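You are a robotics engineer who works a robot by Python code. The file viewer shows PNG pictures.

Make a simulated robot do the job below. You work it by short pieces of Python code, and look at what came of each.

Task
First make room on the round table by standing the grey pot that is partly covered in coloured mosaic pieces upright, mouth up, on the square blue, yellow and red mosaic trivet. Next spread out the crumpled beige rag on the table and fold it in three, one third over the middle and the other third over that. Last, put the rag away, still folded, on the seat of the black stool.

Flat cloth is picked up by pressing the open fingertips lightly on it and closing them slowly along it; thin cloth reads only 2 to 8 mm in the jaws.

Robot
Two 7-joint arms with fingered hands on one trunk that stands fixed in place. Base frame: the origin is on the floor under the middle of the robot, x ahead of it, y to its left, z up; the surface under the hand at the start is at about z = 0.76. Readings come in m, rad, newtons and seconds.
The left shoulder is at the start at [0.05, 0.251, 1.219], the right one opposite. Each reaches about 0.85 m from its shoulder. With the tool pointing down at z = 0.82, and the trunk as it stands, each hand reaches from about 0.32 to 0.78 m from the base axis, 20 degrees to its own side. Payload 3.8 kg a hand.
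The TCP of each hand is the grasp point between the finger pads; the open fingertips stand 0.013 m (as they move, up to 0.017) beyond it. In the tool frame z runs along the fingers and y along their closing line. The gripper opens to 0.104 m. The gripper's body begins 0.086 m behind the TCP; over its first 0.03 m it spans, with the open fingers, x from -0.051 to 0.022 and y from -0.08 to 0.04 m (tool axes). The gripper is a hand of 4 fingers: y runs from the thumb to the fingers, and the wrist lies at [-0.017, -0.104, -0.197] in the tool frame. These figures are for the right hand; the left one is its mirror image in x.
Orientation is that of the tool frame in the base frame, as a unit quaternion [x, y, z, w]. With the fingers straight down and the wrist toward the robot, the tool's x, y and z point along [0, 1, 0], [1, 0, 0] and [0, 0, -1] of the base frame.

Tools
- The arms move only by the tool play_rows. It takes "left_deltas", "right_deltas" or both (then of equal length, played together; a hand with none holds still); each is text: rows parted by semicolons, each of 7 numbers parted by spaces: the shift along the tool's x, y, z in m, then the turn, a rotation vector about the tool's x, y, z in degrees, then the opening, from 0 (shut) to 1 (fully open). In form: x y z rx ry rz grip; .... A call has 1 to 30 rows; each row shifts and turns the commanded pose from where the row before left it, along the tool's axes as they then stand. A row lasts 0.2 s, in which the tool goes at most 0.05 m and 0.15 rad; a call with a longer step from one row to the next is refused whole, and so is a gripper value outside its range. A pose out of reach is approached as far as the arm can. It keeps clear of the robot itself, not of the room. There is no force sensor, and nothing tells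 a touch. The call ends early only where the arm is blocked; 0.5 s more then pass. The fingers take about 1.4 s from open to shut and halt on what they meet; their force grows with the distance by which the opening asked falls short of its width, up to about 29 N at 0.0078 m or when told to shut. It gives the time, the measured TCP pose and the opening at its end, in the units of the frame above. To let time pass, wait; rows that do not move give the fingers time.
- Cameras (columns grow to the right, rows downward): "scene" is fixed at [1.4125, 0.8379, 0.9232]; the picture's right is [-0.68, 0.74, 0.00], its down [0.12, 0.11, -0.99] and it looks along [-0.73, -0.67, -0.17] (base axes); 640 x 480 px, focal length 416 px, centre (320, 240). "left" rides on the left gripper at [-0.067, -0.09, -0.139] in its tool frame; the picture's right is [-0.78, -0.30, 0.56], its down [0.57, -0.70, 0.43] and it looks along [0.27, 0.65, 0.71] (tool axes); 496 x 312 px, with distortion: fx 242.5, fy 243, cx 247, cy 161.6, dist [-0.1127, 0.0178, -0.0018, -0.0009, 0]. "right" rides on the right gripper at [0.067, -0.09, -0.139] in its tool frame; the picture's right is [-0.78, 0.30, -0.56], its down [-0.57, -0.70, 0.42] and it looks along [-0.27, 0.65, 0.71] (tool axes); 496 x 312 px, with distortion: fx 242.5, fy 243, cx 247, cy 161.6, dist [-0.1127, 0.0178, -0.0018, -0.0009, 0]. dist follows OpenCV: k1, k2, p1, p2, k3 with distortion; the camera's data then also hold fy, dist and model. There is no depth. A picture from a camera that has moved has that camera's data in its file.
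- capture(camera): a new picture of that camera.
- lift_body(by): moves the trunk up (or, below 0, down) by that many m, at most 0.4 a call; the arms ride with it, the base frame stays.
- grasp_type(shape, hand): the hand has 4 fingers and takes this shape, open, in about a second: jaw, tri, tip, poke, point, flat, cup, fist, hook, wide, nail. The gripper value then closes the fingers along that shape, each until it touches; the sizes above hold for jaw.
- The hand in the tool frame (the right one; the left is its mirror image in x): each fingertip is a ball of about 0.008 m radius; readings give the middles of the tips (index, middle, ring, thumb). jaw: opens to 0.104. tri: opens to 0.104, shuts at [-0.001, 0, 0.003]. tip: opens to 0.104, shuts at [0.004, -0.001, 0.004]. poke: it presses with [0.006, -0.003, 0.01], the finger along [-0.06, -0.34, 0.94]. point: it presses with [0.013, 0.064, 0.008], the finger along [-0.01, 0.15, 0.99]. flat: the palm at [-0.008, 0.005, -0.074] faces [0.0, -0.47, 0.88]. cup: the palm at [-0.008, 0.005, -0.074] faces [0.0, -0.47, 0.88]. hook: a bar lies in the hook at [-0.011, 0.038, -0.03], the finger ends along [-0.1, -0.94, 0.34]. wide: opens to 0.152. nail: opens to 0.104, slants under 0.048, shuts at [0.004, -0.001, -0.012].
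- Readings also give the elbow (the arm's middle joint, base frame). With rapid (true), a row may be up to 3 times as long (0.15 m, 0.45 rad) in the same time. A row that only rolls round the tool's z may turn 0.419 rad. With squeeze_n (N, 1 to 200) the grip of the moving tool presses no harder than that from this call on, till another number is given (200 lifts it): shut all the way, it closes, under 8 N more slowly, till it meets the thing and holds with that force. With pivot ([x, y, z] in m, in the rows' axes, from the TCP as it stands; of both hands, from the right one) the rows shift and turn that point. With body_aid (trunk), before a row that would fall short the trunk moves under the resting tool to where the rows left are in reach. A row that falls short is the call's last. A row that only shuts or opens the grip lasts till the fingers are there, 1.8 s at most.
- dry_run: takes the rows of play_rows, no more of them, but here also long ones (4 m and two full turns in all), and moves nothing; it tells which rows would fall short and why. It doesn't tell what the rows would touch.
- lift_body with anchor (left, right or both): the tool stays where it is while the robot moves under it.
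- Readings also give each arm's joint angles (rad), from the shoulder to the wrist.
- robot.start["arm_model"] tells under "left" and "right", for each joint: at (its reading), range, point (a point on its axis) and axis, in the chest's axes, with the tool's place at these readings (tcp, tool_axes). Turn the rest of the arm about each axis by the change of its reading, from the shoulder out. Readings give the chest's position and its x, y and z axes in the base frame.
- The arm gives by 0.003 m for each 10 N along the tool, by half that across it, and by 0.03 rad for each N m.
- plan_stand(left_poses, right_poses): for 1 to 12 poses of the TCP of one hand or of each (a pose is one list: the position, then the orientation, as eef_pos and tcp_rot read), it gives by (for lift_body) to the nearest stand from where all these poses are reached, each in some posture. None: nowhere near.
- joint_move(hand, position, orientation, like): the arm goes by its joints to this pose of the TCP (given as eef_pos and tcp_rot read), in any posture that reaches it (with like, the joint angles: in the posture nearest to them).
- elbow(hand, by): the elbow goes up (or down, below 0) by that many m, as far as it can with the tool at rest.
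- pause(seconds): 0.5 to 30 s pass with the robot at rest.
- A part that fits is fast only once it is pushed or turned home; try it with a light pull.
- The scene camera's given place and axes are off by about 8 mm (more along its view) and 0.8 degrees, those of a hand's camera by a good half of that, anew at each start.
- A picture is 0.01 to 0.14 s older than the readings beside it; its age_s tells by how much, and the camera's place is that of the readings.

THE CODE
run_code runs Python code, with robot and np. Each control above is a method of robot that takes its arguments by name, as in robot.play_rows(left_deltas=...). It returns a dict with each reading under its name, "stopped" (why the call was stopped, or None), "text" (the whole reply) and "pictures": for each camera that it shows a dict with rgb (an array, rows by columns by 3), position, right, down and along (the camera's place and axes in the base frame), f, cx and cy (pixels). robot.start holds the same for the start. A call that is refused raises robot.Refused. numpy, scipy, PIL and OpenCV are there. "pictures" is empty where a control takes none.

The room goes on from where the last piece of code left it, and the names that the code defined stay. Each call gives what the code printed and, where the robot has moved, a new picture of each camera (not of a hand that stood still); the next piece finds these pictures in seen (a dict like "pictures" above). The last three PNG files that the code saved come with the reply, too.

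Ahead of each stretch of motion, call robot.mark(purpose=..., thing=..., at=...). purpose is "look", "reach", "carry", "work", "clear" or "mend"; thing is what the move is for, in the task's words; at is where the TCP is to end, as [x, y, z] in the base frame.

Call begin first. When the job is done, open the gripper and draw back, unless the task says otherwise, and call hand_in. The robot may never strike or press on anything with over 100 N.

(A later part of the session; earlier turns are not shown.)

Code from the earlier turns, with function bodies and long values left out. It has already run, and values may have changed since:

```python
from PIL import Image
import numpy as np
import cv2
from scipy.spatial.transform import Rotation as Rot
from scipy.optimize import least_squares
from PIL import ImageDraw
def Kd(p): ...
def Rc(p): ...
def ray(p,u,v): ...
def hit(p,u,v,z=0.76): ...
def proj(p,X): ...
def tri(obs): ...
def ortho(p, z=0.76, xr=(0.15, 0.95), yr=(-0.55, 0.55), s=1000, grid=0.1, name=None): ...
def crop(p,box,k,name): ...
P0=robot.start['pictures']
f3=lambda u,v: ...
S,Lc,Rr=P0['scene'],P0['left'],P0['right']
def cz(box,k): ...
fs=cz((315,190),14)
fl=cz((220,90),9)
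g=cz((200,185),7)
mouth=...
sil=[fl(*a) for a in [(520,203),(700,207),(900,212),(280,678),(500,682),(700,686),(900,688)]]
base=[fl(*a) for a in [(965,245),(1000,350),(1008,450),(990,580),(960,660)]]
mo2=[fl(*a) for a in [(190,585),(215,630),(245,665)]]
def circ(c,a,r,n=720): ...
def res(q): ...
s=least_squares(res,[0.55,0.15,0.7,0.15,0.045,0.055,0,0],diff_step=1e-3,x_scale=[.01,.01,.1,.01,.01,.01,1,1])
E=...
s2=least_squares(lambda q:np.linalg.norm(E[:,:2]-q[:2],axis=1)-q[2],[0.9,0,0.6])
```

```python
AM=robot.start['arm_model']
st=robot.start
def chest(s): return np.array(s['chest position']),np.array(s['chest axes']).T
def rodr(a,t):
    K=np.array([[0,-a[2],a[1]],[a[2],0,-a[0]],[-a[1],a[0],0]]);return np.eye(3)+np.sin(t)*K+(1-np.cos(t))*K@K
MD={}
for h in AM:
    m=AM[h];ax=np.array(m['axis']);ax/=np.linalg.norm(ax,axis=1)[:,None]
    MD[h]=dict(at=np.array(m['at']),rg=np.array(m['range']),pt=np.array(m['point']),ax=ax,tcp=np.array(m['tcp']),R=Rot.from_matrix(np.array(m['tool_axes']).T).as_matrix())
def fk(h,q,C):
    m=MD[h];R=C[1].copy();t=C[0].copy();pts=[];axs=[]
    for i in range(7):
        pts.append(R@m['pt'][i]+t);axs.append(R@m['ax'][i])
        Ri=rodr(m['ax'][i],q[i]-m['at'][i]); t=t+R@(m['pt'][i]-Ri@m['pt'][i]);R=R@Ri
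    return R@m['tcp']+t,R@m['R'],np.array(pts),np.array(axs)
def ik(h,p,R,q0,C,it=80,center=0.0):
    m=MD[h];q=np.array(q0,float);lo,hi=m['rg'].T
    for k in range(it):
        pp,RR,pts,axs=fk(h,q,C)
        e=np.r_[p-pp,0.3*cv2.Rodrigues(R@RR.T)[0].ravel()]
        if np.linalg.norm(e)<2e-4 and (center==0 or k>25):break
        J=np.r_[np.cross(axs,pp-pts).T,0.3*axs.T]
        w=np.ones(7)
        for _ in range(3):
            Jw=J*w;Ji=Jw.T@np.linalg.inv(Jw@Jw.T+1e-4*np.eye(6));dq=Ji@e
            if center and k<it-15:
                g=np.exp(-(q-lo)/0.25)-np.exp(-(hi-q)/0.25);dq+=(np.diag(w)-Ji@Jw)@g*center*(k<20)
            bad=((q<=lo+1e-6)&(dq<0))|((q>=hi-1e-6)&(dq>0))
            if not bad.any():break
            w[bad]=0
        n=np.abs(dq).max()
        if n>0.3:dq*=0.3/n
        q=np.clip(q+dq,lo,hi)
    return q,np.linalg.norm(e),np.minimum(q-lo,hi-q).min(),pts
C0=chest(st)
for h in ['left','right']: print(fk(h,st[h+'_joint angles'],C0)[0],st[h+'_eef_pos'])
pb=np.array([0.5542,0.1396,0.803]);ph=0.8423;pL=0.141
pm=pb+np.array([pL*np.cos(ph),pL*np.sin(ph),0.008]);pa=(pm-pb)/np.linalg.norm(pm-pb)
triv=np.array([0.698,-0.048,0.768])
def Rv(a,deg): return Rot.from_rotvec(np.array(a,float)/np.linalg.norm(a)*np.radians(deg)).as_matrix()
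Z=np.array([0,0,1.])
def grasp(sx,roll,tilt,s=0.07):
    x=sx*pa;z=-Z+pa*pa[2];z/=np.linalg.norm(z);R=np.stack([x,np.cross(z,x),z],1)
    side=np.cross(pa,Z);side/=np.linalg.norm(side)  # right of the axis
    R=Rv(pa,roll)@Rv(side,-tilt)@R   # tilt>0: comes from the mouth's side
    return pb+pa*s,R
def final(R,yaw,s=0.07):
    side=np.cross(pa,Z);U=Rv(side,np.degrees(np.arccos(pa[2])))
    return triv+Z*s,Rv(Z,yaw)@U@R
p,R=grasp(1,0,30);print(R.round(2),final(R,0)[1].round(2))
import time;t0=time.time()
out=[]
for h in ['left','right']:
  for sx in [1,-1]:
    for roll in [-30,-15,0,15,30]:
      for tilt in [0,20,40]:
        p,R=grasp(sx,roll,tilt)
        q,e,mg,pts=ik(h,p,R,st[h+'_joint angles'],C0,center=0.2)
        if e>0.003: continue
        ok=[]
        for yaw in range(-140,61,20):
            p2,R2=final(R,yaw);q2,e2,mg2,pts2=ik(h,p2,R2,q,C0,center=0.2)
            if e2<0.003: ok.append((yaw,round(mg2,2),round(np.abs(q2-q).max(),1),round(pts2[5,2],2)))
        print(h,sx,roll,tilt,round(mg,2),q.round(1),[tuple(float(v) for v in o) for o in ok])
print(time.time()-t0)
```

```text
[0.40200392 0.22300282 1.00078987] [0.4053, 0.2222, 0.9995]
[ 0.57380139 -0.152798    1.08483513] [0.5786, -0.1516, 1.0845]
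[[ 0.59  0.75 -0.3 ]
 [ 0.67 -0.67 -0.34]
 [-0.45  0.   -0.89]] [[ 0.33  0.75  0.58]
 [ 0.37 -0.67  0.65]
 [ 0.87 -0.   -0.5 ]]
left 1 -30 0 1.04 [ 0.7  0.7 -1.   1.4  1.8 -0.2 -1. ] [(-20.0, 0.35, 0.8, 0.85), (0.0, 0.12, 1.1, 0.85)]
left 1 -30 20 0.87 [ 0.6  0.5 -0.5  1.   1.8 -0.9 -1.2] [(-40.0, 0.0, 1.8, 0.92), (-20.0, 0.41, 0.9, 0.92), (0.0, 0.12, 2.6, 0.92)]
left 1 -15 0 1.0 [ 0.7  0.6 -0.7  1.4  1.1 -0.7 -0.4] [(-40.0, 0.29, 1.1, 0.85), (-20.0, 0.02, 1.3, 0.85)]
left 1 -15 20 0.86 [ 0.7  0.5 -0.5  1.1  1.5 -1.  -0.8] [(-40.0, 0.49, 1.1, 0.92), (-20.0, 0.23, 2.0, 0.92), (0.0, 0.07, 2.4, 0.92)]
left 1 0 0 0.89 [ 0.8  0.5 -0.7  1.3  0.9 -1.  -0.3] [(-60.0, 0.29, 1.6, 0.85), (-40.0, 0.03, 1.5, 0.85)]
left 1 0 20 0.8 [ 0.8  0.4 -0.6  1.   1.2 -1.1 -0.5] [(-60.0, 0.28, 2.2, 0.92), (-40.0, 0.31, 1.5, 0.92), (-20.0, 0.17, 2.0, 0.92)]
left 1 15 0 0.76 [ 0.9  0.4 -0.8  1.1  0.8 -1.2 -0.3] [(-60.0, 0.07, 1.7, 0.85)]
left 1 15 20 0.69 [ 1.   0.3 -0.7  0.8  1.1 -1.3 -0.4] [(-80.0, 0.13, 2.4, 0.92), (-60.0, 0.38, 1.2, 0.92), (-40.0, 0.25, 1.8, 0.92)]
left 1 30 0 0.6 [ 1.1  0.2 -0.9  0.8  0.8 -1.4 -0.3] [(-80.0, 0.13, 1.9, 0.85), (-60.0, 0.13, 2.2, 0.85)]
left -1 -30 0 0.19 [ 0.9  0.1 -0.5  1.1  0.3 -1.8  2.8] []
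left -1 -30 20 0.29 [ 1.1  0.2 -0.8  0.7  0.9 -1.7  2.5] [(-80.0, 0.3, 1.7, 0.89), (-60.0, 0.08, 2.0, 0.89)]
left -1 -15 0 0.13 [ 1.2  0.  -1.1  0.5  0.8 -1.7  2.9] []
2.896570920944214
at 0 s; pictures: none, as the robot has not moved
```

```python
from scipy.interpolate import PchipInterpolator
cur=dict(st)
def meas(h,s=None):
    s=s or cur
    return np.array(s[h+'_eef_pos'],float),Rot.from_quat(s[h+'_tcp_rot']).as_matrix()
CMD={h:[*meas(h),1.0] for h in ['left','right']}
def rv(R): return Rot.from_matrix(R).as_rotvec()
def plan(W,v=0.035,w=0.11,start=None,ramp=2.0,tmin=None):
    """W: {hand:[(p,R,g),...]} same number of waypoints; returns {hand:[(p,R,g) per row]}"""
    start=start or CMD
    hs=list(W);n=len(W[hs[0]]);A={}
    for h in hs:
        L=[tuple(start[h])]
        for p,R,g in W[h]:
            L.append((L[-1][0] if p is None else np.array(p,float),L[-1][1] if R is None else R,L[-1][2] if g is None else g))
        A[h]=L
    vs=np.broadcast_to(v,n);T=[0]
    for i in range(n):
        d=max(max(np.linalg.norm(A[h][i+1][0]-A[h][i][0])/vs[i],np.linalg.norm(rv(A[h][i][1].T@A[h][i+1][1]))/w,abs(A[h][i+1][2]-A[h][i][2])/0.14) for h in hs)
        T.append(T[-1]+max(d,0.3,0 if tmin is None else tmin[i]))
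    T=np.array(T);N=int(np.ceil(T[-1]+ramp*0.7))
    while True:
        k=np.arange(N)+0.5;sp=np.minimum(1,np.minimum((k+.3)/max(ramp,1e-3),(N-k+.3)/max(ramp,1e-3)));u=np.cumsum(sp)/sp.sum()*T[-1]
        u=np.clip(u,0,T[-1]);out={};ok=True
        for h in hs:
            Rm=A[h][len(A[h])//2][1]
            f=PchipInterpolator(T,np.array([np.r_[p,rv(R@Rm.T),g] for p,R,g in A[h]]))
            out[h]=[(y[:3],Rot.from_rotvec(y[3:6]).as_matrix()@Rm,float(np.clip(y[6],0,1))) for y in f(u)]
            pr=A[h][0]
            for x in out[h]:
                if np.linalg.norm(x[0]-pr[0])>0.049 or np.linalg.norm(rv(pr[1].T@x[1]))>0.147: ok=False
                pr=x
        if ok: return out
        N+=1
def rows(seq,s):
    p,R=s[0],s[1];o=[]
    for p2,R2,g in seq:
        d=R.T@(p2-p);r=np.degrees(rv(R.T@R2))
        o.append('%.5f %.5f %.5f %.4f %.4f %.4f %.4f'%(*d,*r,g));p,R=p2,R2
    return '; '.join(o)
def show(r):
    for h in ['left','right']:
        p,R=meas(h,r)
        print(h,p.round(4),'err',((p-CMD[h][0])*1000).round(1),np.degrees(rv(R@CMD[h][1].T)).round(1),'open',r[h+'_opening'],'q',np.round(r[h+'_joint angles'],2),'elb',np.round(r[h+'_elbow'],2))
    print('t',r['clock'],'stopped',r['stopped'],'chest',r['chest position'])
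def upd(r):
    cur.update({k:v for k,v in r.items() if k!='pictures'})
def play(seqs,**kw):
    n=len(next(iter(seqs.values())))
    for i in range(0,n,30):
        a={h+'_deltas':rows(s[i:i+30],CMD[h]) for h,s in seqs.items()}
        r=robot.play_rows(**a,**kw);upd(r)
        for h,s in seqs.items(): CMD[h]=list(s[i:i+30][-1])
        if r['stopped']:
            print('STOPPED',r['text']);break
    show(r);return r
def dry(seqs,start=None):
    start=start or CMD
    r=robot.dry_run(**{h+'_deltas':rows(s,start[h]) for h,s in seqs.items()});print(r['text']);return r
def simq(h,seq,q=None,C=None):
    q=q if q is not None else cur[h+'_joint angles'];C=C or chest(cur);o=[]
    for p,R,g in seq:
        q2,e,mg,pts=ik(h,p,R,q,C,center=0.03);o.append((e,mg,np.abs(q2-q).max(),pts[3,2],pts[5,2]));q=q2
    o=np.array(o);print(h,'maxerr %.4f minmargin %.2f maxstep %.2f elbowz %.2f wristz %.2f'%(o[:,0].max(),o[:,1].min(),o[:,2].max(),o[:,3].min(),o[:,4].min()),q.round(2));return q
sG=0.064
for roll,tilt,yaw in [(-10,12,-45),(-10,12,-35),(-15,12,-35),(-5,12,-50)]:
    pg,Rg=grasp(1,roll,tilt,sG);pf,Rf=final(Rg,yaw,sG)
    pre=pg-Rg[:,2]*0.11
    Rmid=Rot.from_rotvec(rv(Rf@Rg.T)*0.55).as_matrix()@Rg
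    seq=[(pre,Rg,1),(pg,Rg,1),(pg+Z*0.05,Rg,1),((pg+pf)/2+Z*0.09,Rmid,1),(pf+Z*0.04,Rf,1),(pf,Rf,1),(pf-Rf[:,2]*0.09,Rf,1)]
    print(roll,tilt,yaw,'cam',(pf+Rf@[-0.067,-0.09,-0.139]).round(3),Rf[:,2].round(2))
    simq('left',plan({'left':seq})['left'])
    dry({'left':seq})
```

```text
-10 12 -45 cam [0.56  0.059 0.795] [ 0.97 -0.11 -0.21]
left maxerr 0.0000 minmargin 0.07 maxstep 0.26 elbowz 0.95 wristz 0.89 [ 0.58  0.19 -0.91  1.35  0.33 -0.13 -1.27]
every row is in reach
left fingertips at the last pose, as now bent (base frame): [[0.603, -0.096, 0.839], [0.609, -0.098, 0.861], [0.61, -0.098, 0.886], [0.618, 0.022, 0.851]]
-10 12 -35 cam [0.543 0.033 0.795] [ 0.98  0.06 -0.21]
left maxerr 0.0000 minmargin 0.07 maxstep 0.23 elbowz 0.93 wristz 0.89 [ 0.49  0.04 -0.82  1.33 -0.44 -0.25 -0.67]
every row is in reach
left fingertips at the last pose, as now bent (base frame): [[0.613, -0.112, 0.839], [0.619, -0.113, 0.861], [0.62, -0.113, 0.886], [0.607, 0.007, 0.851]]
-15 12 -35 cam [0.551 0.047 0.795] [ 0.98 -0.03 -0.21]
left maxerr 0.0000 minmargin 0.05 maxstep 0.24 elbowz 0.93 wristz 0.89 [ 0.5   0.1  -0.82  1.35 -0.01 -0.19 -1.05]
every row is in reach
left fingertips at the last pose, as now bent (base frame): [[0.608, -0.104, 0.839], [0.614, -0.105, 0.861], [0.615, -0.105, 0.886], [0.612, 0.015, 0.851]]
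-5 12 -50 cam [0.56  0.059 0.795] [ 0.97 -0.11 -0.21]
left maxerr 0.0000 minmargin 0.08 maxstep 0.26 elbowz 0.95 wristz 0.89 [ 0.59  0.2  -0.93  1.35  0.24 -0.13 -1.16]
every row is in reach
left fingertips at the last pose, as now bent (base frame): [[0.603, -0.096, 0.839], [0.609, -0.098, 0.861], [0.61, -0.098, 0.886], [0.618, 0.022, 0.851]]
at 0 s; pictures: scene
```

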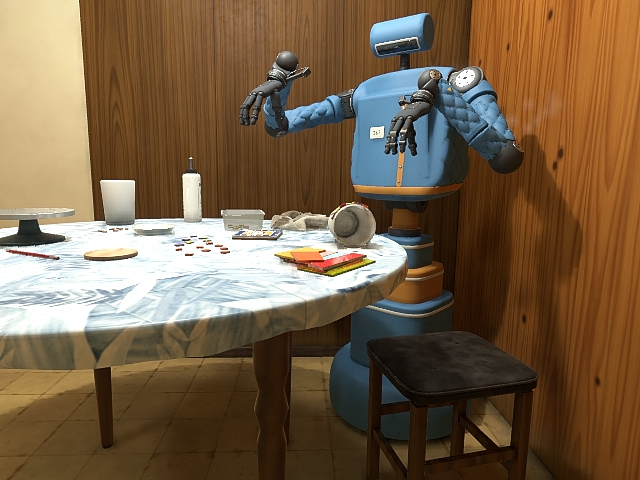

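```python
pg,Rg=grasp(1,-10,15,sG)
pre=pg-Rg[:,2]*0.11
robot.mark(purpose='reach',thing='grey pot partly covered in mosaic pieces',at=pg.round(3).tolist())
r=robot.grasp_type(shape='wide',hand='left');upd(r)
print(r['left_fingertips'],r['left_opening'])
r=play(plan({'left':[(pre,Rg,1.0)]},v=0.04))
```

```text
[[-0.0151, 0.0824, -0.0119], [0.0113, 0.0832, -0.0125], [0.0368, 0.0804, -0.0143], [0.0, -0.0829, -0.0138]] 0.1498
left [0.5956 0.2154 0.9107] err [-2.3 -0.9 -2. ] [ 0.2  0.2 -0.1] open 0.1518 q [ 0.74  0.54 -0.4   1.42  1.23 -1.22 -0.43] elb [0.25 0.41 1.01]
right [ 0.5788 -0.1515  1.0846] err [0.2 0.1 0.1] [-0.1  0.1  0. ] open 0.1039 q [ 1.24  0.47 -0.81  1.8   0.7  -1.8   0.85] elb [ 0.33 -0.38  1.12]
t 4.0 stopped None chest [0.0338, 0.0018, 1.2195]
at 4 s; pictures: scene, left
```

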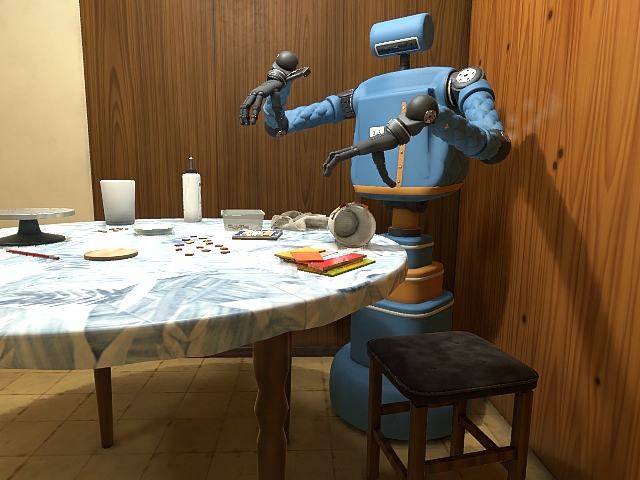

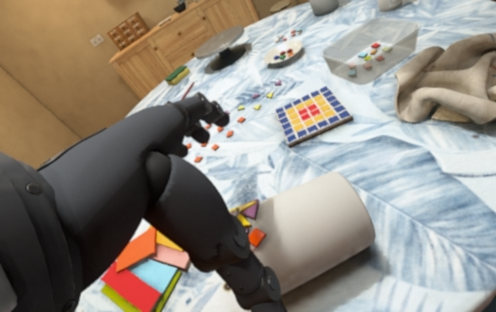

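```python
L1=seen['left'];S1=seen['scene']
def overlay(p,curves,k=3,name='ov.png',box=None,off=(0,0)):
    im=Image.fromarray(p['rgb']);box=box or (0,0,im.width,im.height);im=im.crop(box);im=im.resize((im.width*k,im.height*k),Image.BICUBIC);d=ImageDraw.Draw(im)
    for c in curves:
        uv=(proj(p,c)+off-np.array(box[:2])+.5)*k-.5
        if len(uv)==1: d.ellipse([*(uv[0]-3),*(uv[0]+3)],outline=(255,0,0))
        else: d.line([tuple(x) for x in uv],fill=(255,0,0),width=1)
    im.save(name)
tc=np.array([[0.7048,0.0338,0.768],[0.779,-0.056,0.768],[0.6916,-0.1305,0.768],[0.615,-0.0415,0.768],[0.7048,0.0338,0.768]])
overlay(L1,[circ(pb,pa,0.043),circ(pm,pa,0.051),tc])
p,R=meas('left');tips=[p+R@t for t in cur['left_fingertips']]
p,R=meas('right');tips+=[p+R@t for t in cur['right_fingertips']]
overlay(S1,[[t] for t in tips],k=6,box=(220,80,430,260),name='ov2.png')
ortho(L1,name='ol.png',yr=(-0.45,0.4),xr=(0.25,0.95))
```

```text
at 4 s; pictures: ov.png, ov2.png, ol.png
```

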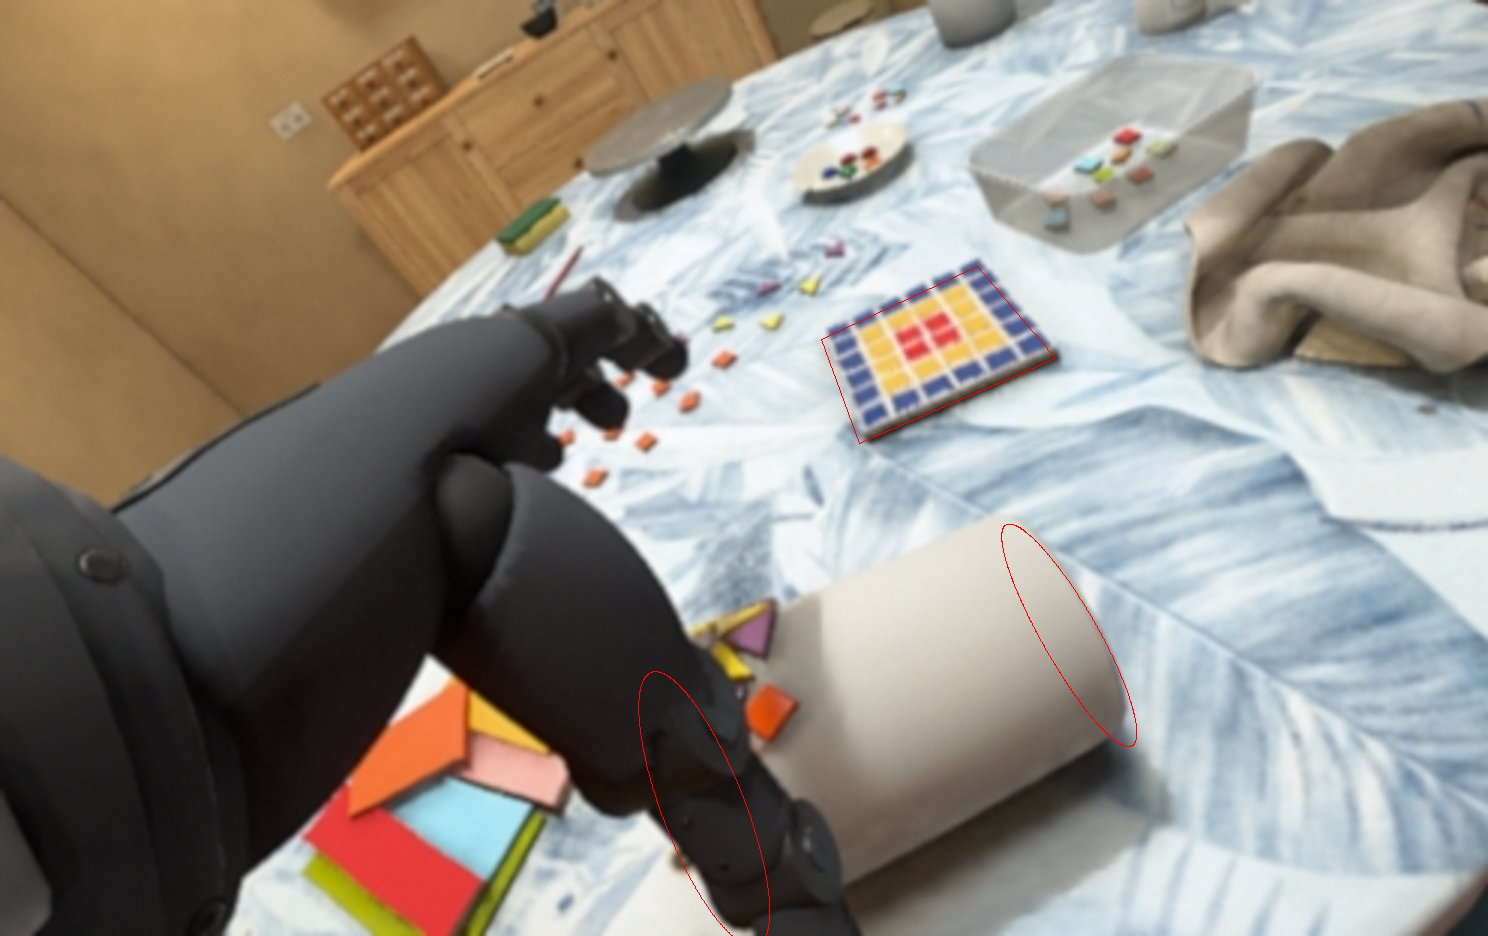

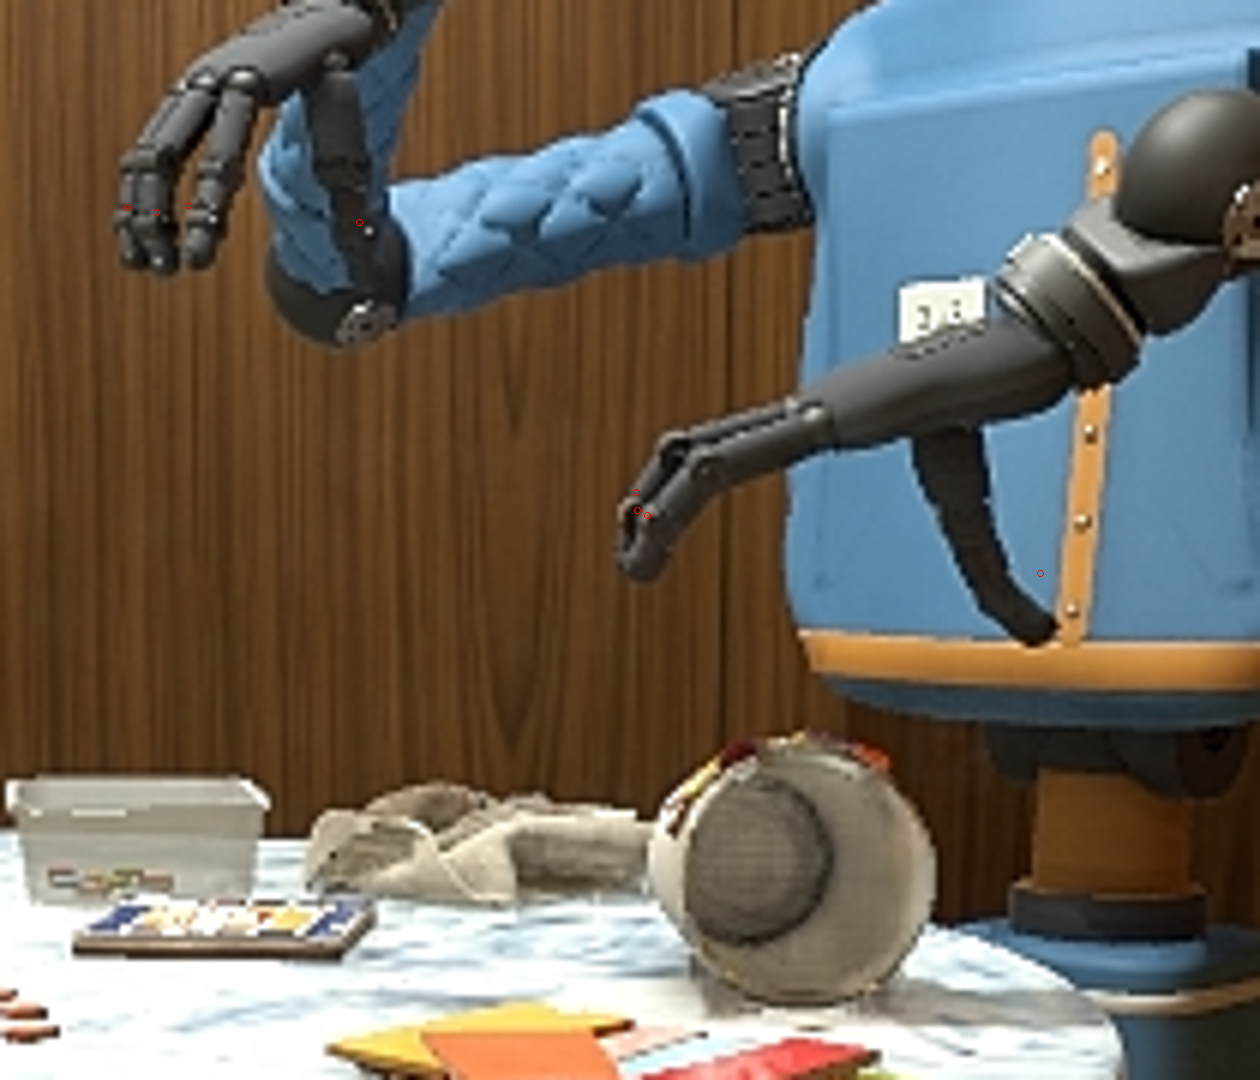

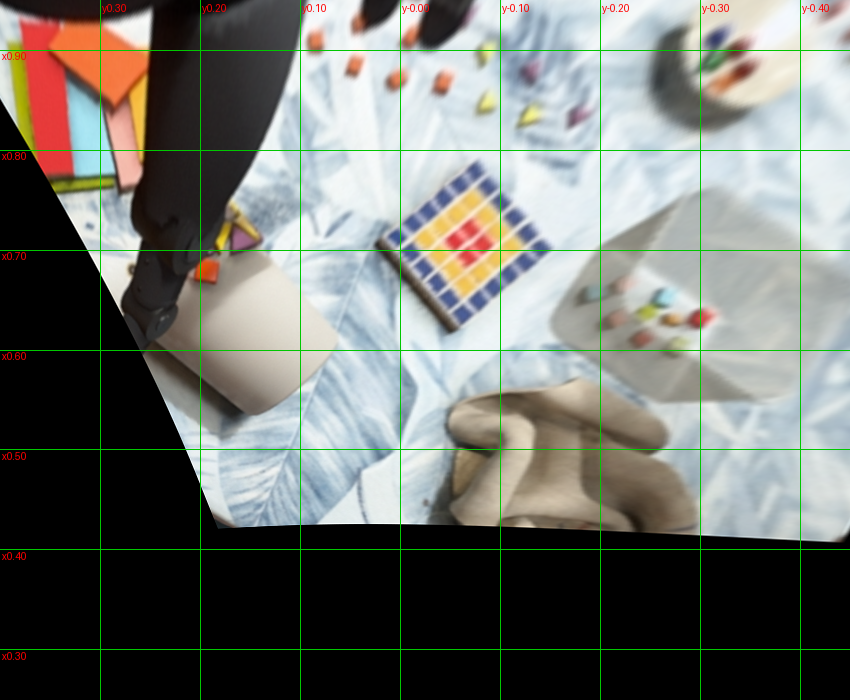

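```python
pg2=pg+np.array([0.002,-0.001,0.001])
robot.mark(purpose='reach',thing='grey pot partly covered in mosaic pieces',at=pg2.round(3).tolist())
sq=plan({'left':[(pg2,Rg,0.82)]},v=0.025)
sq['left'].append((pg2,Rg,0.0))
r=play(sq)
print(r['left_fingertips'])
```

```text
left [0.5966 0.1847 0.8088] err [-2.1 -1.6  1.2] [ 0.   0.3 -0.1] open 0.0911 q [ 0.67  0.42 -0.45  1.22  1.19 -1.03 -0.61] elb [0.24 0.37 0.99]
right [ 0.5787 -0.1518  1.0846] err [ 0.1 -0.2  0.1] [0. 0. 0.] open 0.1039 q [ 1.24  0.47 -0.81  1.8   0.7  -1.8   0.85] elb [ 0.33 -0.38  1.12]
t 7.2 stopped None chest [0.0337, 0.0014, 1.2195]
[[-0.0118, 0.0547, 0.0044], [0.0113, 0.0513, 0.0034], [0.0351, 0.0575, 0.0016], [0.0008, -0.058, 0.0026]]
at 7 s; pictures: scene, left
```

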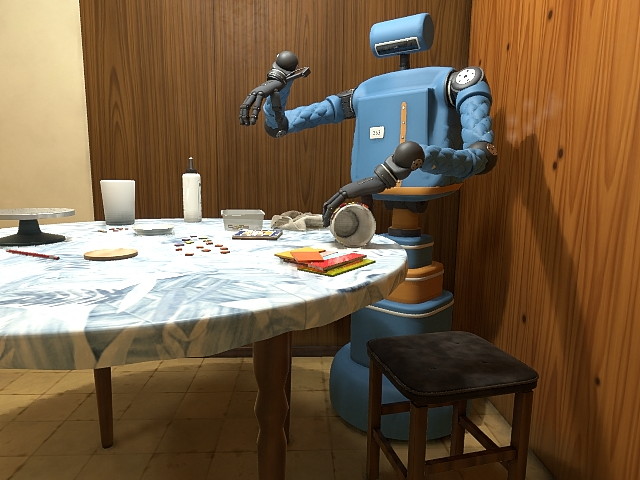

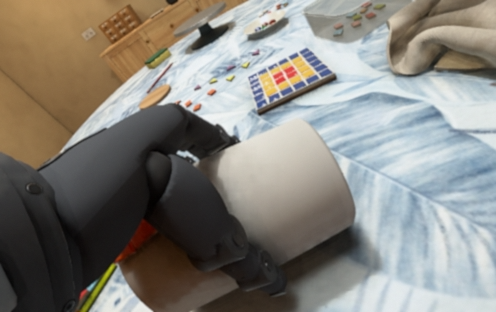

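```python
L2=seen['left']
pm_,Rm_=meas('left')
brel=Rm_.T@(pb-pm_);arel=Rm_.T@pa
print(brel,arel)
_,Rf=final(Rg,-42,sG)
triv=np.array([0.698,-0.049,0.769])
pf=triv-Rf@brel
print(pf,Rf@arel)
Rmid=Rot.from_rotvec(rv(Rf@Rg.T)*0.5).as_matrix()@Rg
robot.mark(purpose='carry',thing='grey pot onto the mosaic trivet',at=pf.round(3).tolist())
sq=plan({'left':[(pg2+Z*0.05,Rg,0),(pg2*0.6+pf*0.4+Z*0.095,Rmid,0),(pf+Z*0.035,Rf,0)]},v=[0.02,0.03,0.03],w=0.10)
print(len(sq['left']))
r=play(sq)
print(r['left_fingertips'])
R1=robot.capture(camera='right')['pictures']['right']
Image.fromarray(R1['rgb']).resize((992,624),Image.BICUBIC).save('r.png')
```

```text
[-0.05942974 -0.0018988   0.01816344] [ 0.96515009 -0.00126866 -0.26169389]
[ 0.69571777 -0.05075368  0.83110577] [-0.00288858  0.00146018  0.99999476]
21
left [ 0.6964 -0.0516  0.8673] err [ 0.7 -0.8  1.2] [-0.   0.1 -0. ] open 0.0903 q [ 0.85  0.08 -1.03  1.    0.46 -0.08 -1.18] elb [0.28 0.25 1.  ]
right [ 0.577  -0.1544  1.0829] err [-1.6 -2.8 -1.6] [0. 0. 0.] open 0.1039 q [ 1.24  0.48 -0.81  1.8   0.7  -1.8   0.85] elb [ 0.33 -0.38  1.12]
t 12.7 stopped None chest [0.0349, 0.0001, 1.22]
[[-0.0117, 0.0532, 0.0049], [0.0115, 0.0527, 0.004], [0.0342, 0.0537, 0.0013], [-0.0002, -0.0545, 0.002]]
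at 13 s; pictures: scene, left, r.png
```

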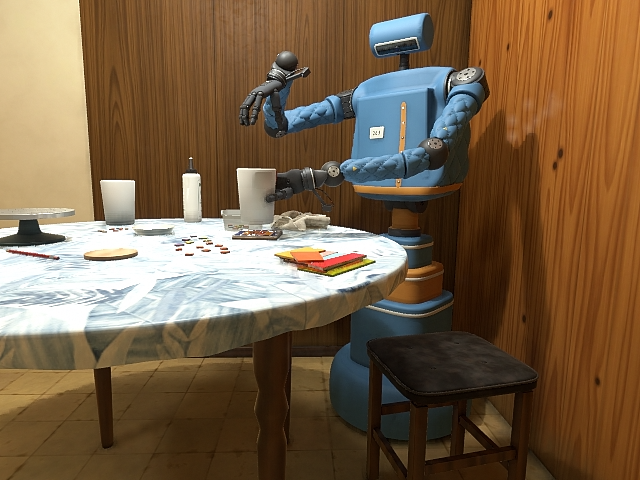

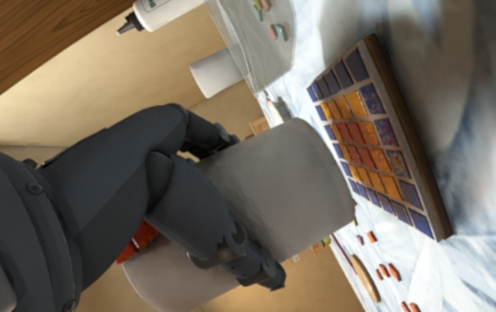

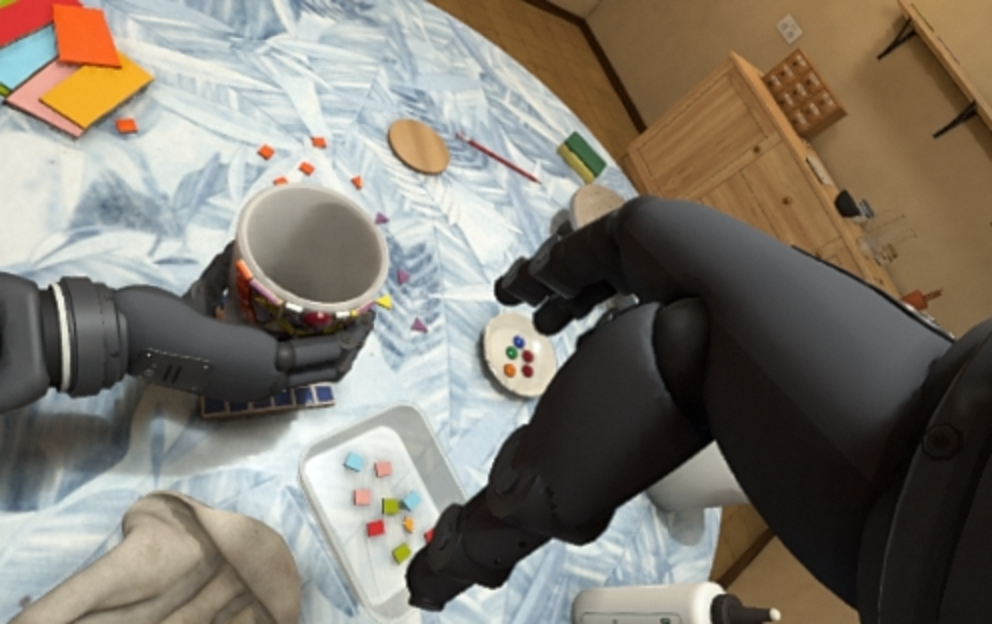

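```python
L3=seen['left'];S3=seen['scene']
def hcirc(c,r): 
    t=np.linspace(0,2*np.pi,200);return c+r*np.stack([np.cos(t),np.sin(t),0*t],1)
p,R=meas('left');b=p+R@brel;print(b)
cv=[hcirc(b,0.043),hcirc(b+Z*0.141,0.051),tc]
overlay(L3,cv,name='ov.png');overlay(S3,cv,k=10,box=(215,155,345,250),off=(0.7,5.6),name='ov2.png');overlay(R1,cv,k=5,box=(60,70,260,230),name='ov3.png')
```

```text
[ 0.69855881 -0.04984784  0.80518978]
at 13 s; pictures: ov.png, ov2.png, ov3.png
```

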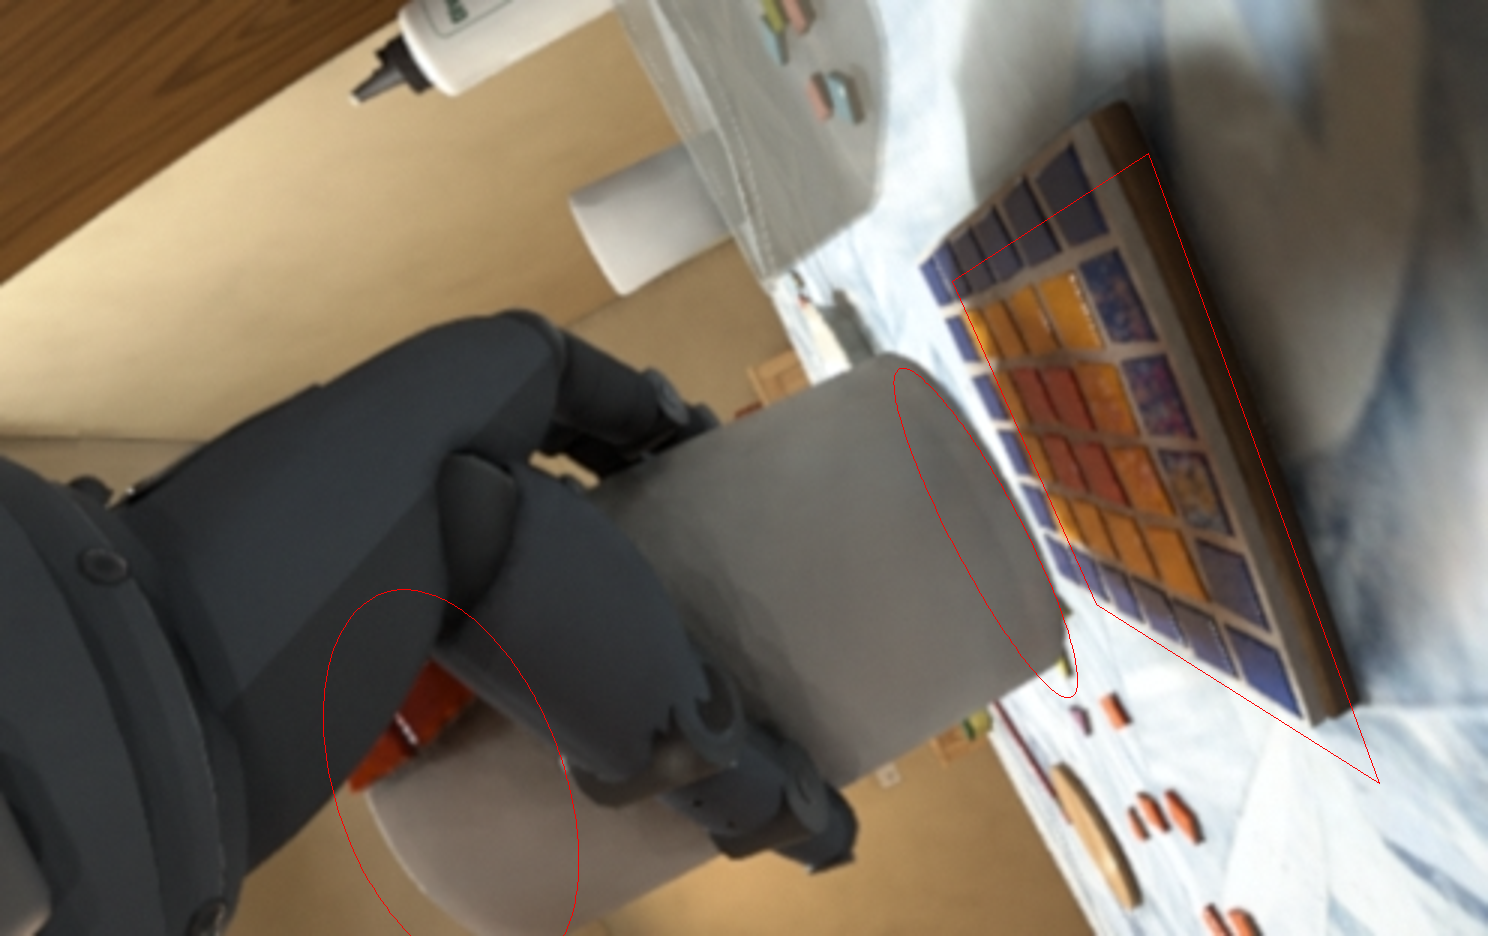

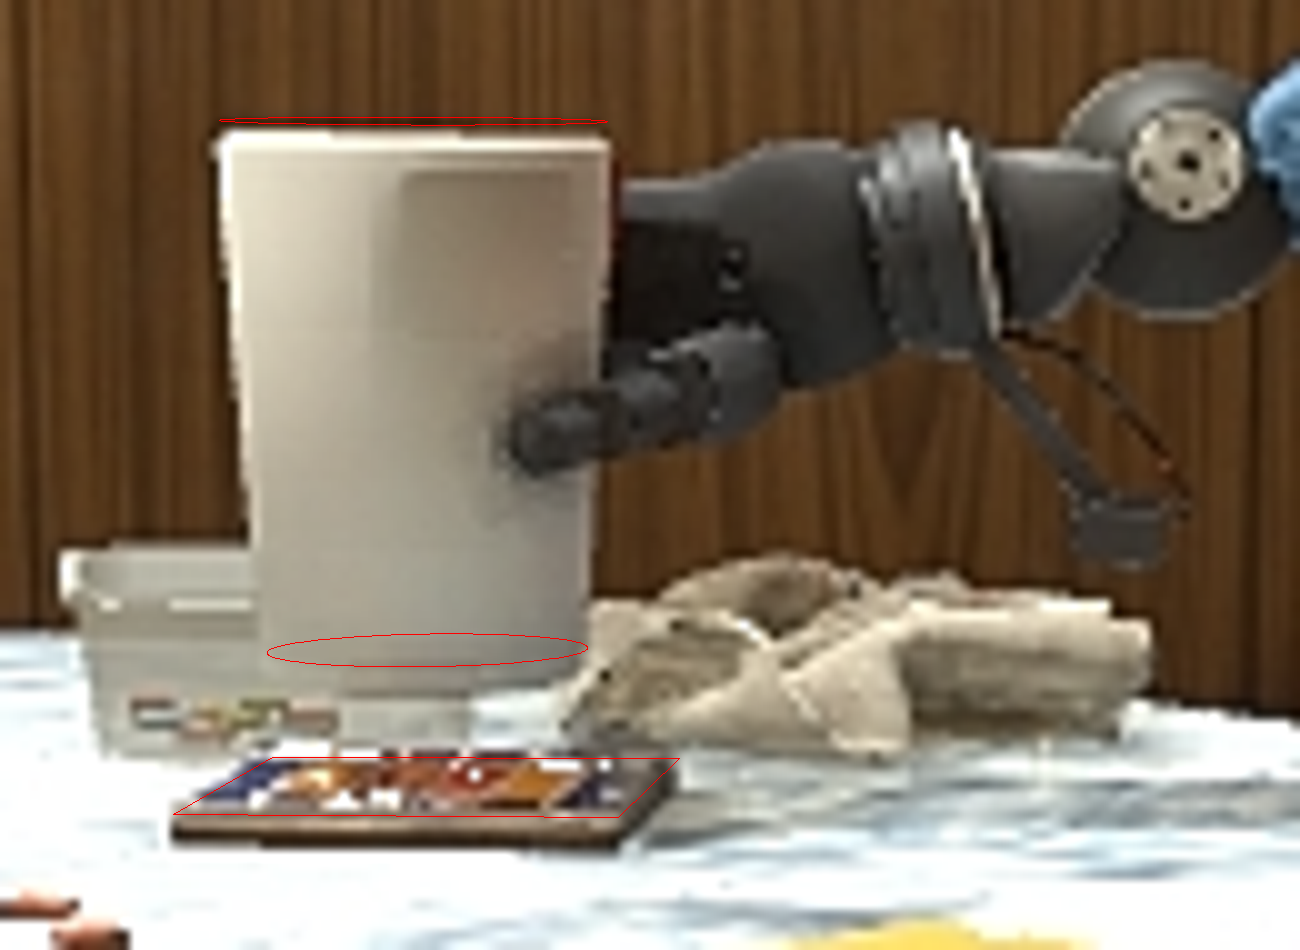

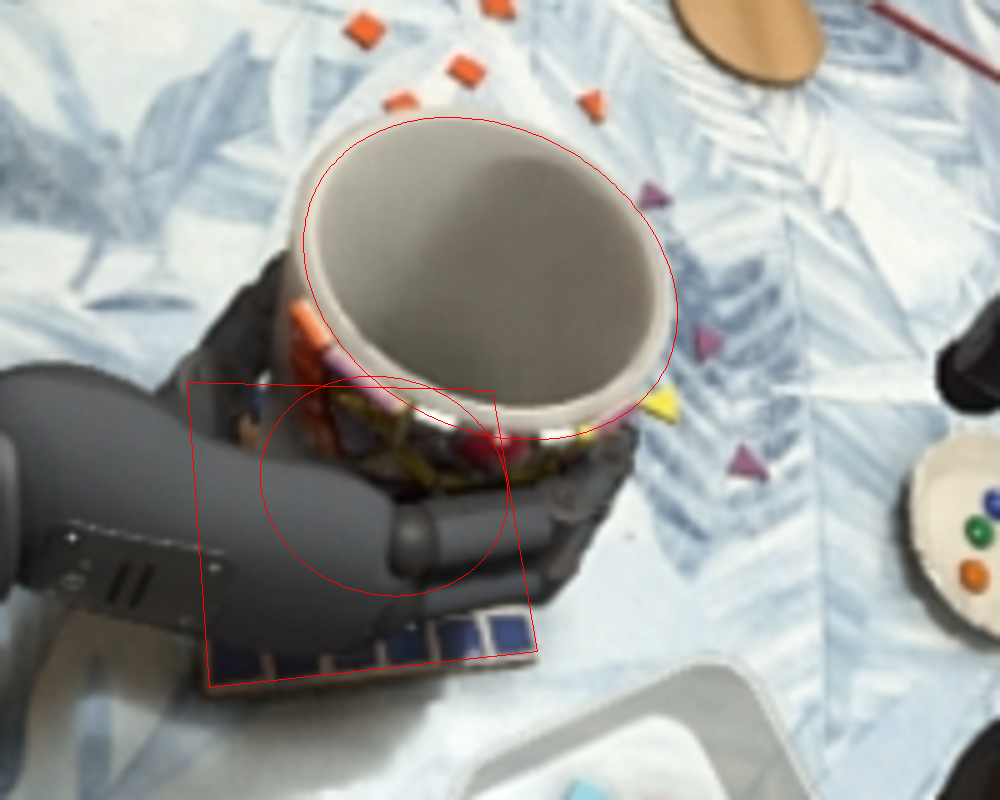

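```python
pd=CMD['left'][0]+np.array([0.0,-0.001,-0.0325])
robot.mark(purpose='carry',thing='grey pot onto the mosaic trivet',at=pd.round(3).tolist())
r=play(plan({'left':[(pd,Rf,0)]},v=0.008))
print(r['left_fingertips'])
S4=robot.capture(camera='scene')['pictures']['scene'];crop(S4,(215,155,345,250),9,'sc.png')
```

```text
left [ 0.6949 -0.0532  0.8399] err [-0.8 -1.4  6.3] [-0.4 -0.2 -0.1] open 0.0912 q [ 0.87  0.04 -1.09  0.84  0.48  0.05 -1.16] elb [0.29 0.23 1.  ]
right [ 0.5765 -0.1542  1.0831] err [-2.1 -2.6 -1.4] [0. 0. 0.] open 0.1039 q [ 1.24  0.47 -0.81  1.8   0.7  -1.8   0.85] elb [ 0.33 -0.38  1.12]
t 14.4 stopped None chest [0.0338, -0.0006, 1.2206]
[[-0.0117, 0.0532, 0.0049], [0.0115, 0.0527, 0.004], [0.0346, 0.0534, 0.0001], [0.0026, -0.0554, 0.002]]
at 14 s; pictures: scene, left, sc.png
```

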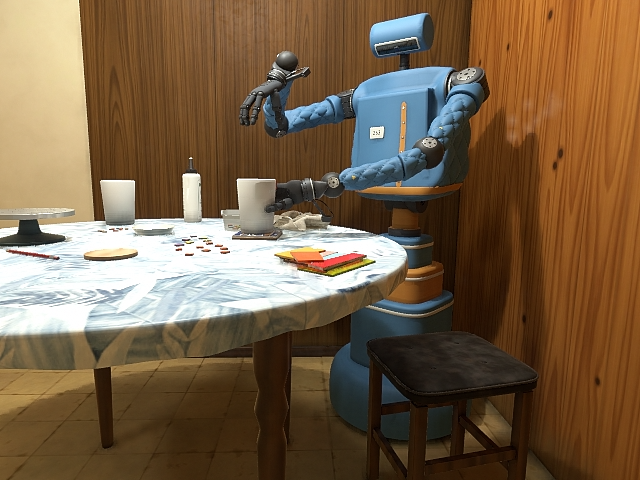

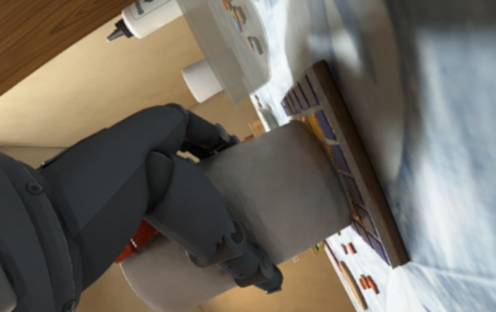

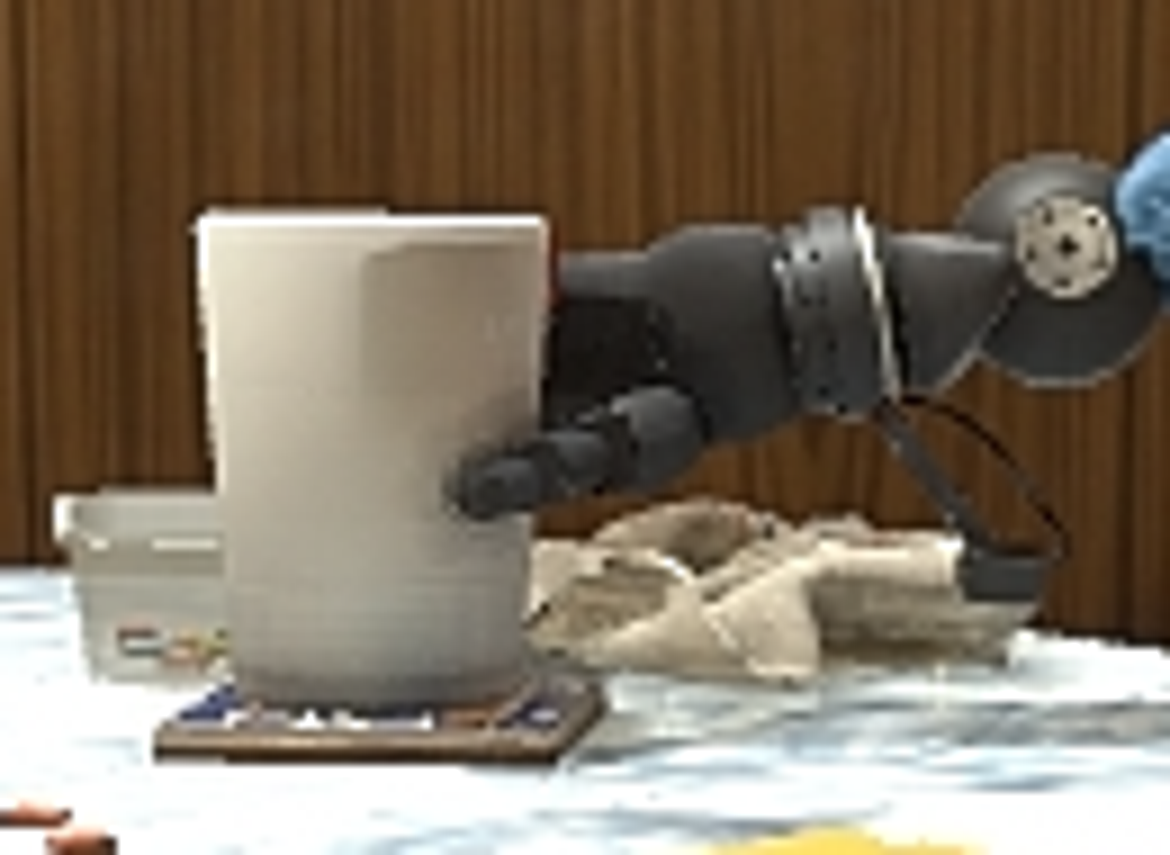

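```python
R0=np.array([[0,1,0],[1,0,0],[0,0,-1.]]).T
def Rd(yaw,pitch=0,roll=0):
    # pitch>0: fingers swing toward tool +y (wrist lower); roll about tool y
    return Rv(Z,yaw)@R0@Rv([1,0,0],-pitch)@Rv([0,1,0],roll) 
CAMT={}
for h in ['left','right']:
    p,R=meas(h,st);c=P0[h];CAMT[h]=(R.T@(c['position']-p),Rc(c)@R)
def vcam(h,p,R):
    c=dict(P0[h]);c['position']=p+R@CAMT[h][0];M=CAMT[h][1]@R.T;c['right'],c['down'],c['along']=M;return c
def preview(h,p,R,curves):
    c=vcam(h,np.array(p,float),R);im=Image.fromarray(P0[h]['rgb']).copy();d=ImageDraw.Draw(im)
    for cv in curves:
        uv=proj(c,cv);d.line([tuple(x) for x in uv if x[0]>-5000],fill=(255,0,0),width=2)
    return im
def rect(x0,x1,y0,y1,z):
    P=np.array([[x0,y0,z],[x1,y0,z],[x1,y1,z],[x0,y1,z],[x0,y0,z]]);return np.concatenate([np.linspace(P[i],P[i+1],12) for i in range(4)])
def sheet(ims,name,cols=3):
    w,h=ims[0].size;o=Image.new('RGB',(w*cols,h*((len(ims)+cols-1)//cols)))
    for i,im in enumerate(ims):o.paste(im,(w*(i%cols),h*(i//cols)))
    o.save(name)
cv=[rect(0.35,0.57,-0.25,-0.02,0.79)]
c=[('left',(0.46,0.10,0.95),Rd(-60)),('left',(0.46,0.08,0.95),Rd(-45)),('left',(0.46,0.05,0.93),Rd(-60,-10)),('right',(0.44,-0.33,0.95),Rd(50)),('right',(0.44,-0.30,0.95),Rd(40)),('right',(0.44,-0.30,0.93),Rd(55,-10))]
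sheet([preview(*a,cv) for a in c],'pv.png')
for h,p,R in c:
    q,e,mg,pts=ik(h,np.array(p),R,cur[h+'_joint angles'],chest(cur),center=0.2);print(h,round(e,4),round(mg,2),q.round(2),pts[3].round(2))
print(Rd(0,20)[:,2])
```

```text
left 0.0 0.41 [ 0.66  0.41 -0.51  2.01  0.92 -1.6  -0.19] [0.24 0.36 0.98]
left 0.0 0.26 [ 0.54  0.18 -0.41  2.08  0.56 -1.75 -0.07] [0.22 0.3  0.95]
left 0.0 0.25 [ 0.73  0.2  -0.62  1.86  0.74 -1.75 -0.15] [0.26 0.3  0.98]
right 0.0 0.5 [ 0.55  1.29 -0.55  2.01  1.53 -1.01 -0.36] [ 0.12 -0.56  1.14]
right 0.0 0.39 [ 0.57  1.25 -0.59  2.13  1.29 -1.01  0.01] [ 0.13 -0.55  1.13]
right 0.0 0.53 [ 0.76  1.11 -0.73  1.98  1.38 -1.26 -0.28] [ 0.17 -0.53  1.11]
[ 0.34202014  0.         -0.93969262]
at 14 s; pictures: pv.png
```

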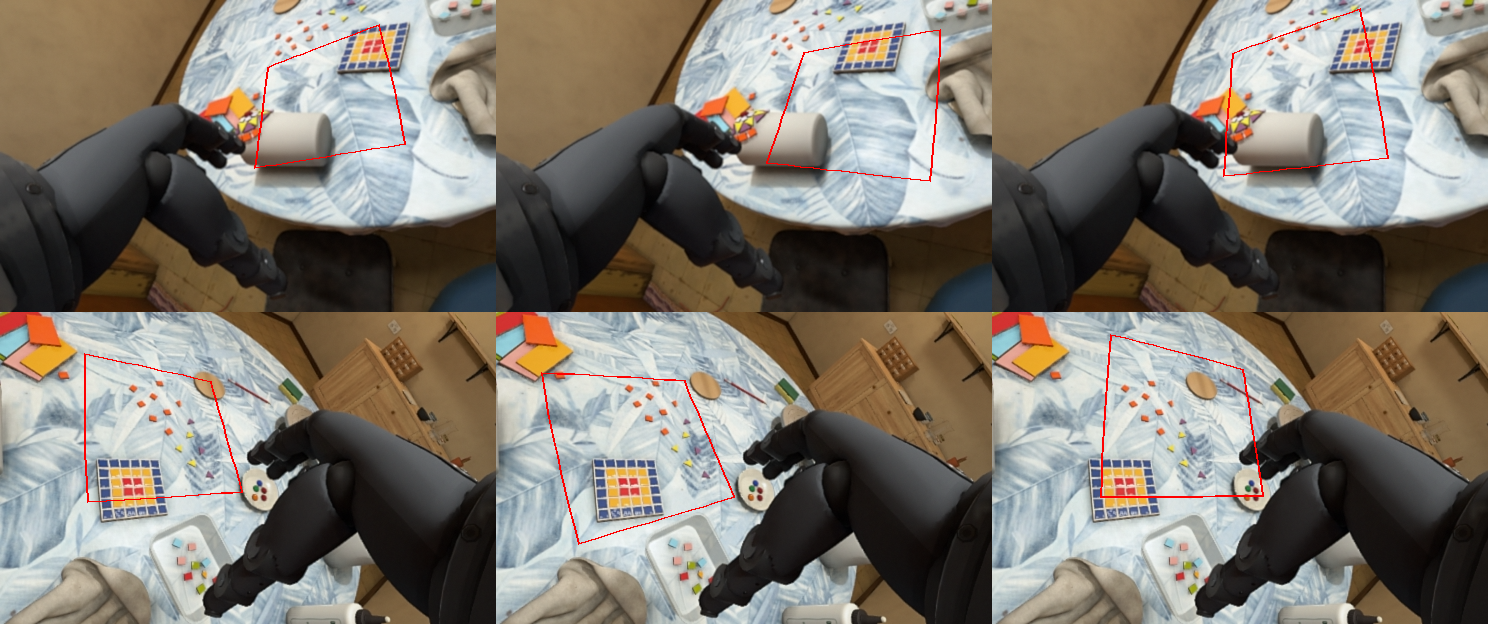

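```python
pl=CMD['left'][0]+Z*0.003
zt=Rf[:,2]*[1,1,0];zt/=np.linalg.norm(zt)
Ltar=(np.array([0.46,0.04,0.92]),Rd(-45));Rtar=(np.array([0.44,-0.27,0.925]),Rd(40))
robot.mark(purpose='clear',thing='grey pot on the trivet',at=(pl-zt*0.08+Z*0.035).round(3).tolist())
r=play({'left':[(pl,Rf,0.64),(pl,Rf,0.74),(pl,Rf,0.82),(pl,Rf,0.82)]})
Rmid=Rot.from_rotvec(rv(Ltar[1]@Rf.T)*0.12).as_matrix()@Rf
sq=plan({'left':[(pl-zt*0.075+Z*0.03,Rf,0.82),(pl-zt*0.13+Z*0.06+[0,0.015,0],Rmid,0.75),(*Ltar,0.6)],'right':[(None,None,None),(None,None,None),(*Rtar,0.8)]},v=[0.025,0.035,0.04],w=0.13)
print(len(sq['left']));simq('left',sq['left']);simq('right',sq['right'])
dry(sq)
```

```text
left [ 0.6949 -0.0521  0.838 ] err [-0.8 -0.3  1.4] [ 0.1  0.  -0.1] open 0.1239 q [ 0.86  0.04 -1.09  0.85  0.47  0.04 -1.17] elb [0.29 0.24 1.  ]
right [ 0.5768 -0.1544  1.0831] err [-1.8 -2.8 -1.4] [0. 0. 0.] open 0.1039 q [ 1.24  0.47 -0.81  1.8   0.7  -1.8   0.85] elb [ 0.33 -0.38  1.12]
t 17.0 stopped None chest [0.0338, -0.0007, 1.2203]
17
left maxerr 0.0000 minmargin 0.34 maxstep 0.21 elbowz 0.91 wristz 0.91 [ 0.5   0.09 -0.48  2.01  0.43 -1.67 -0.09]
right maxerr 0.0000 minmargin 0.24 maxstep 0.17 elbowz 1.13 wristz 1.12 [ 1.07  1.28 -1.25  2.14  1.19 -0.82  0.21]
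every row is in reach
left fingertips at the last pose, as now bent (base frame): [[0.499, -0.018, 0.924], [0.516, -0.002, 0.923], [0.534, 0.016, 0.927], [0.409, 0.089, 0.925]]
right fingertips at the last pose, as now bent (base frame): [[0.475, -0.225, 0.922], [0.491, -0.242, 0.921], [0.506, -0.261, 0.925], [0.392, -0.31, 0.924]]
at 17 s; pictures: scene, left
```

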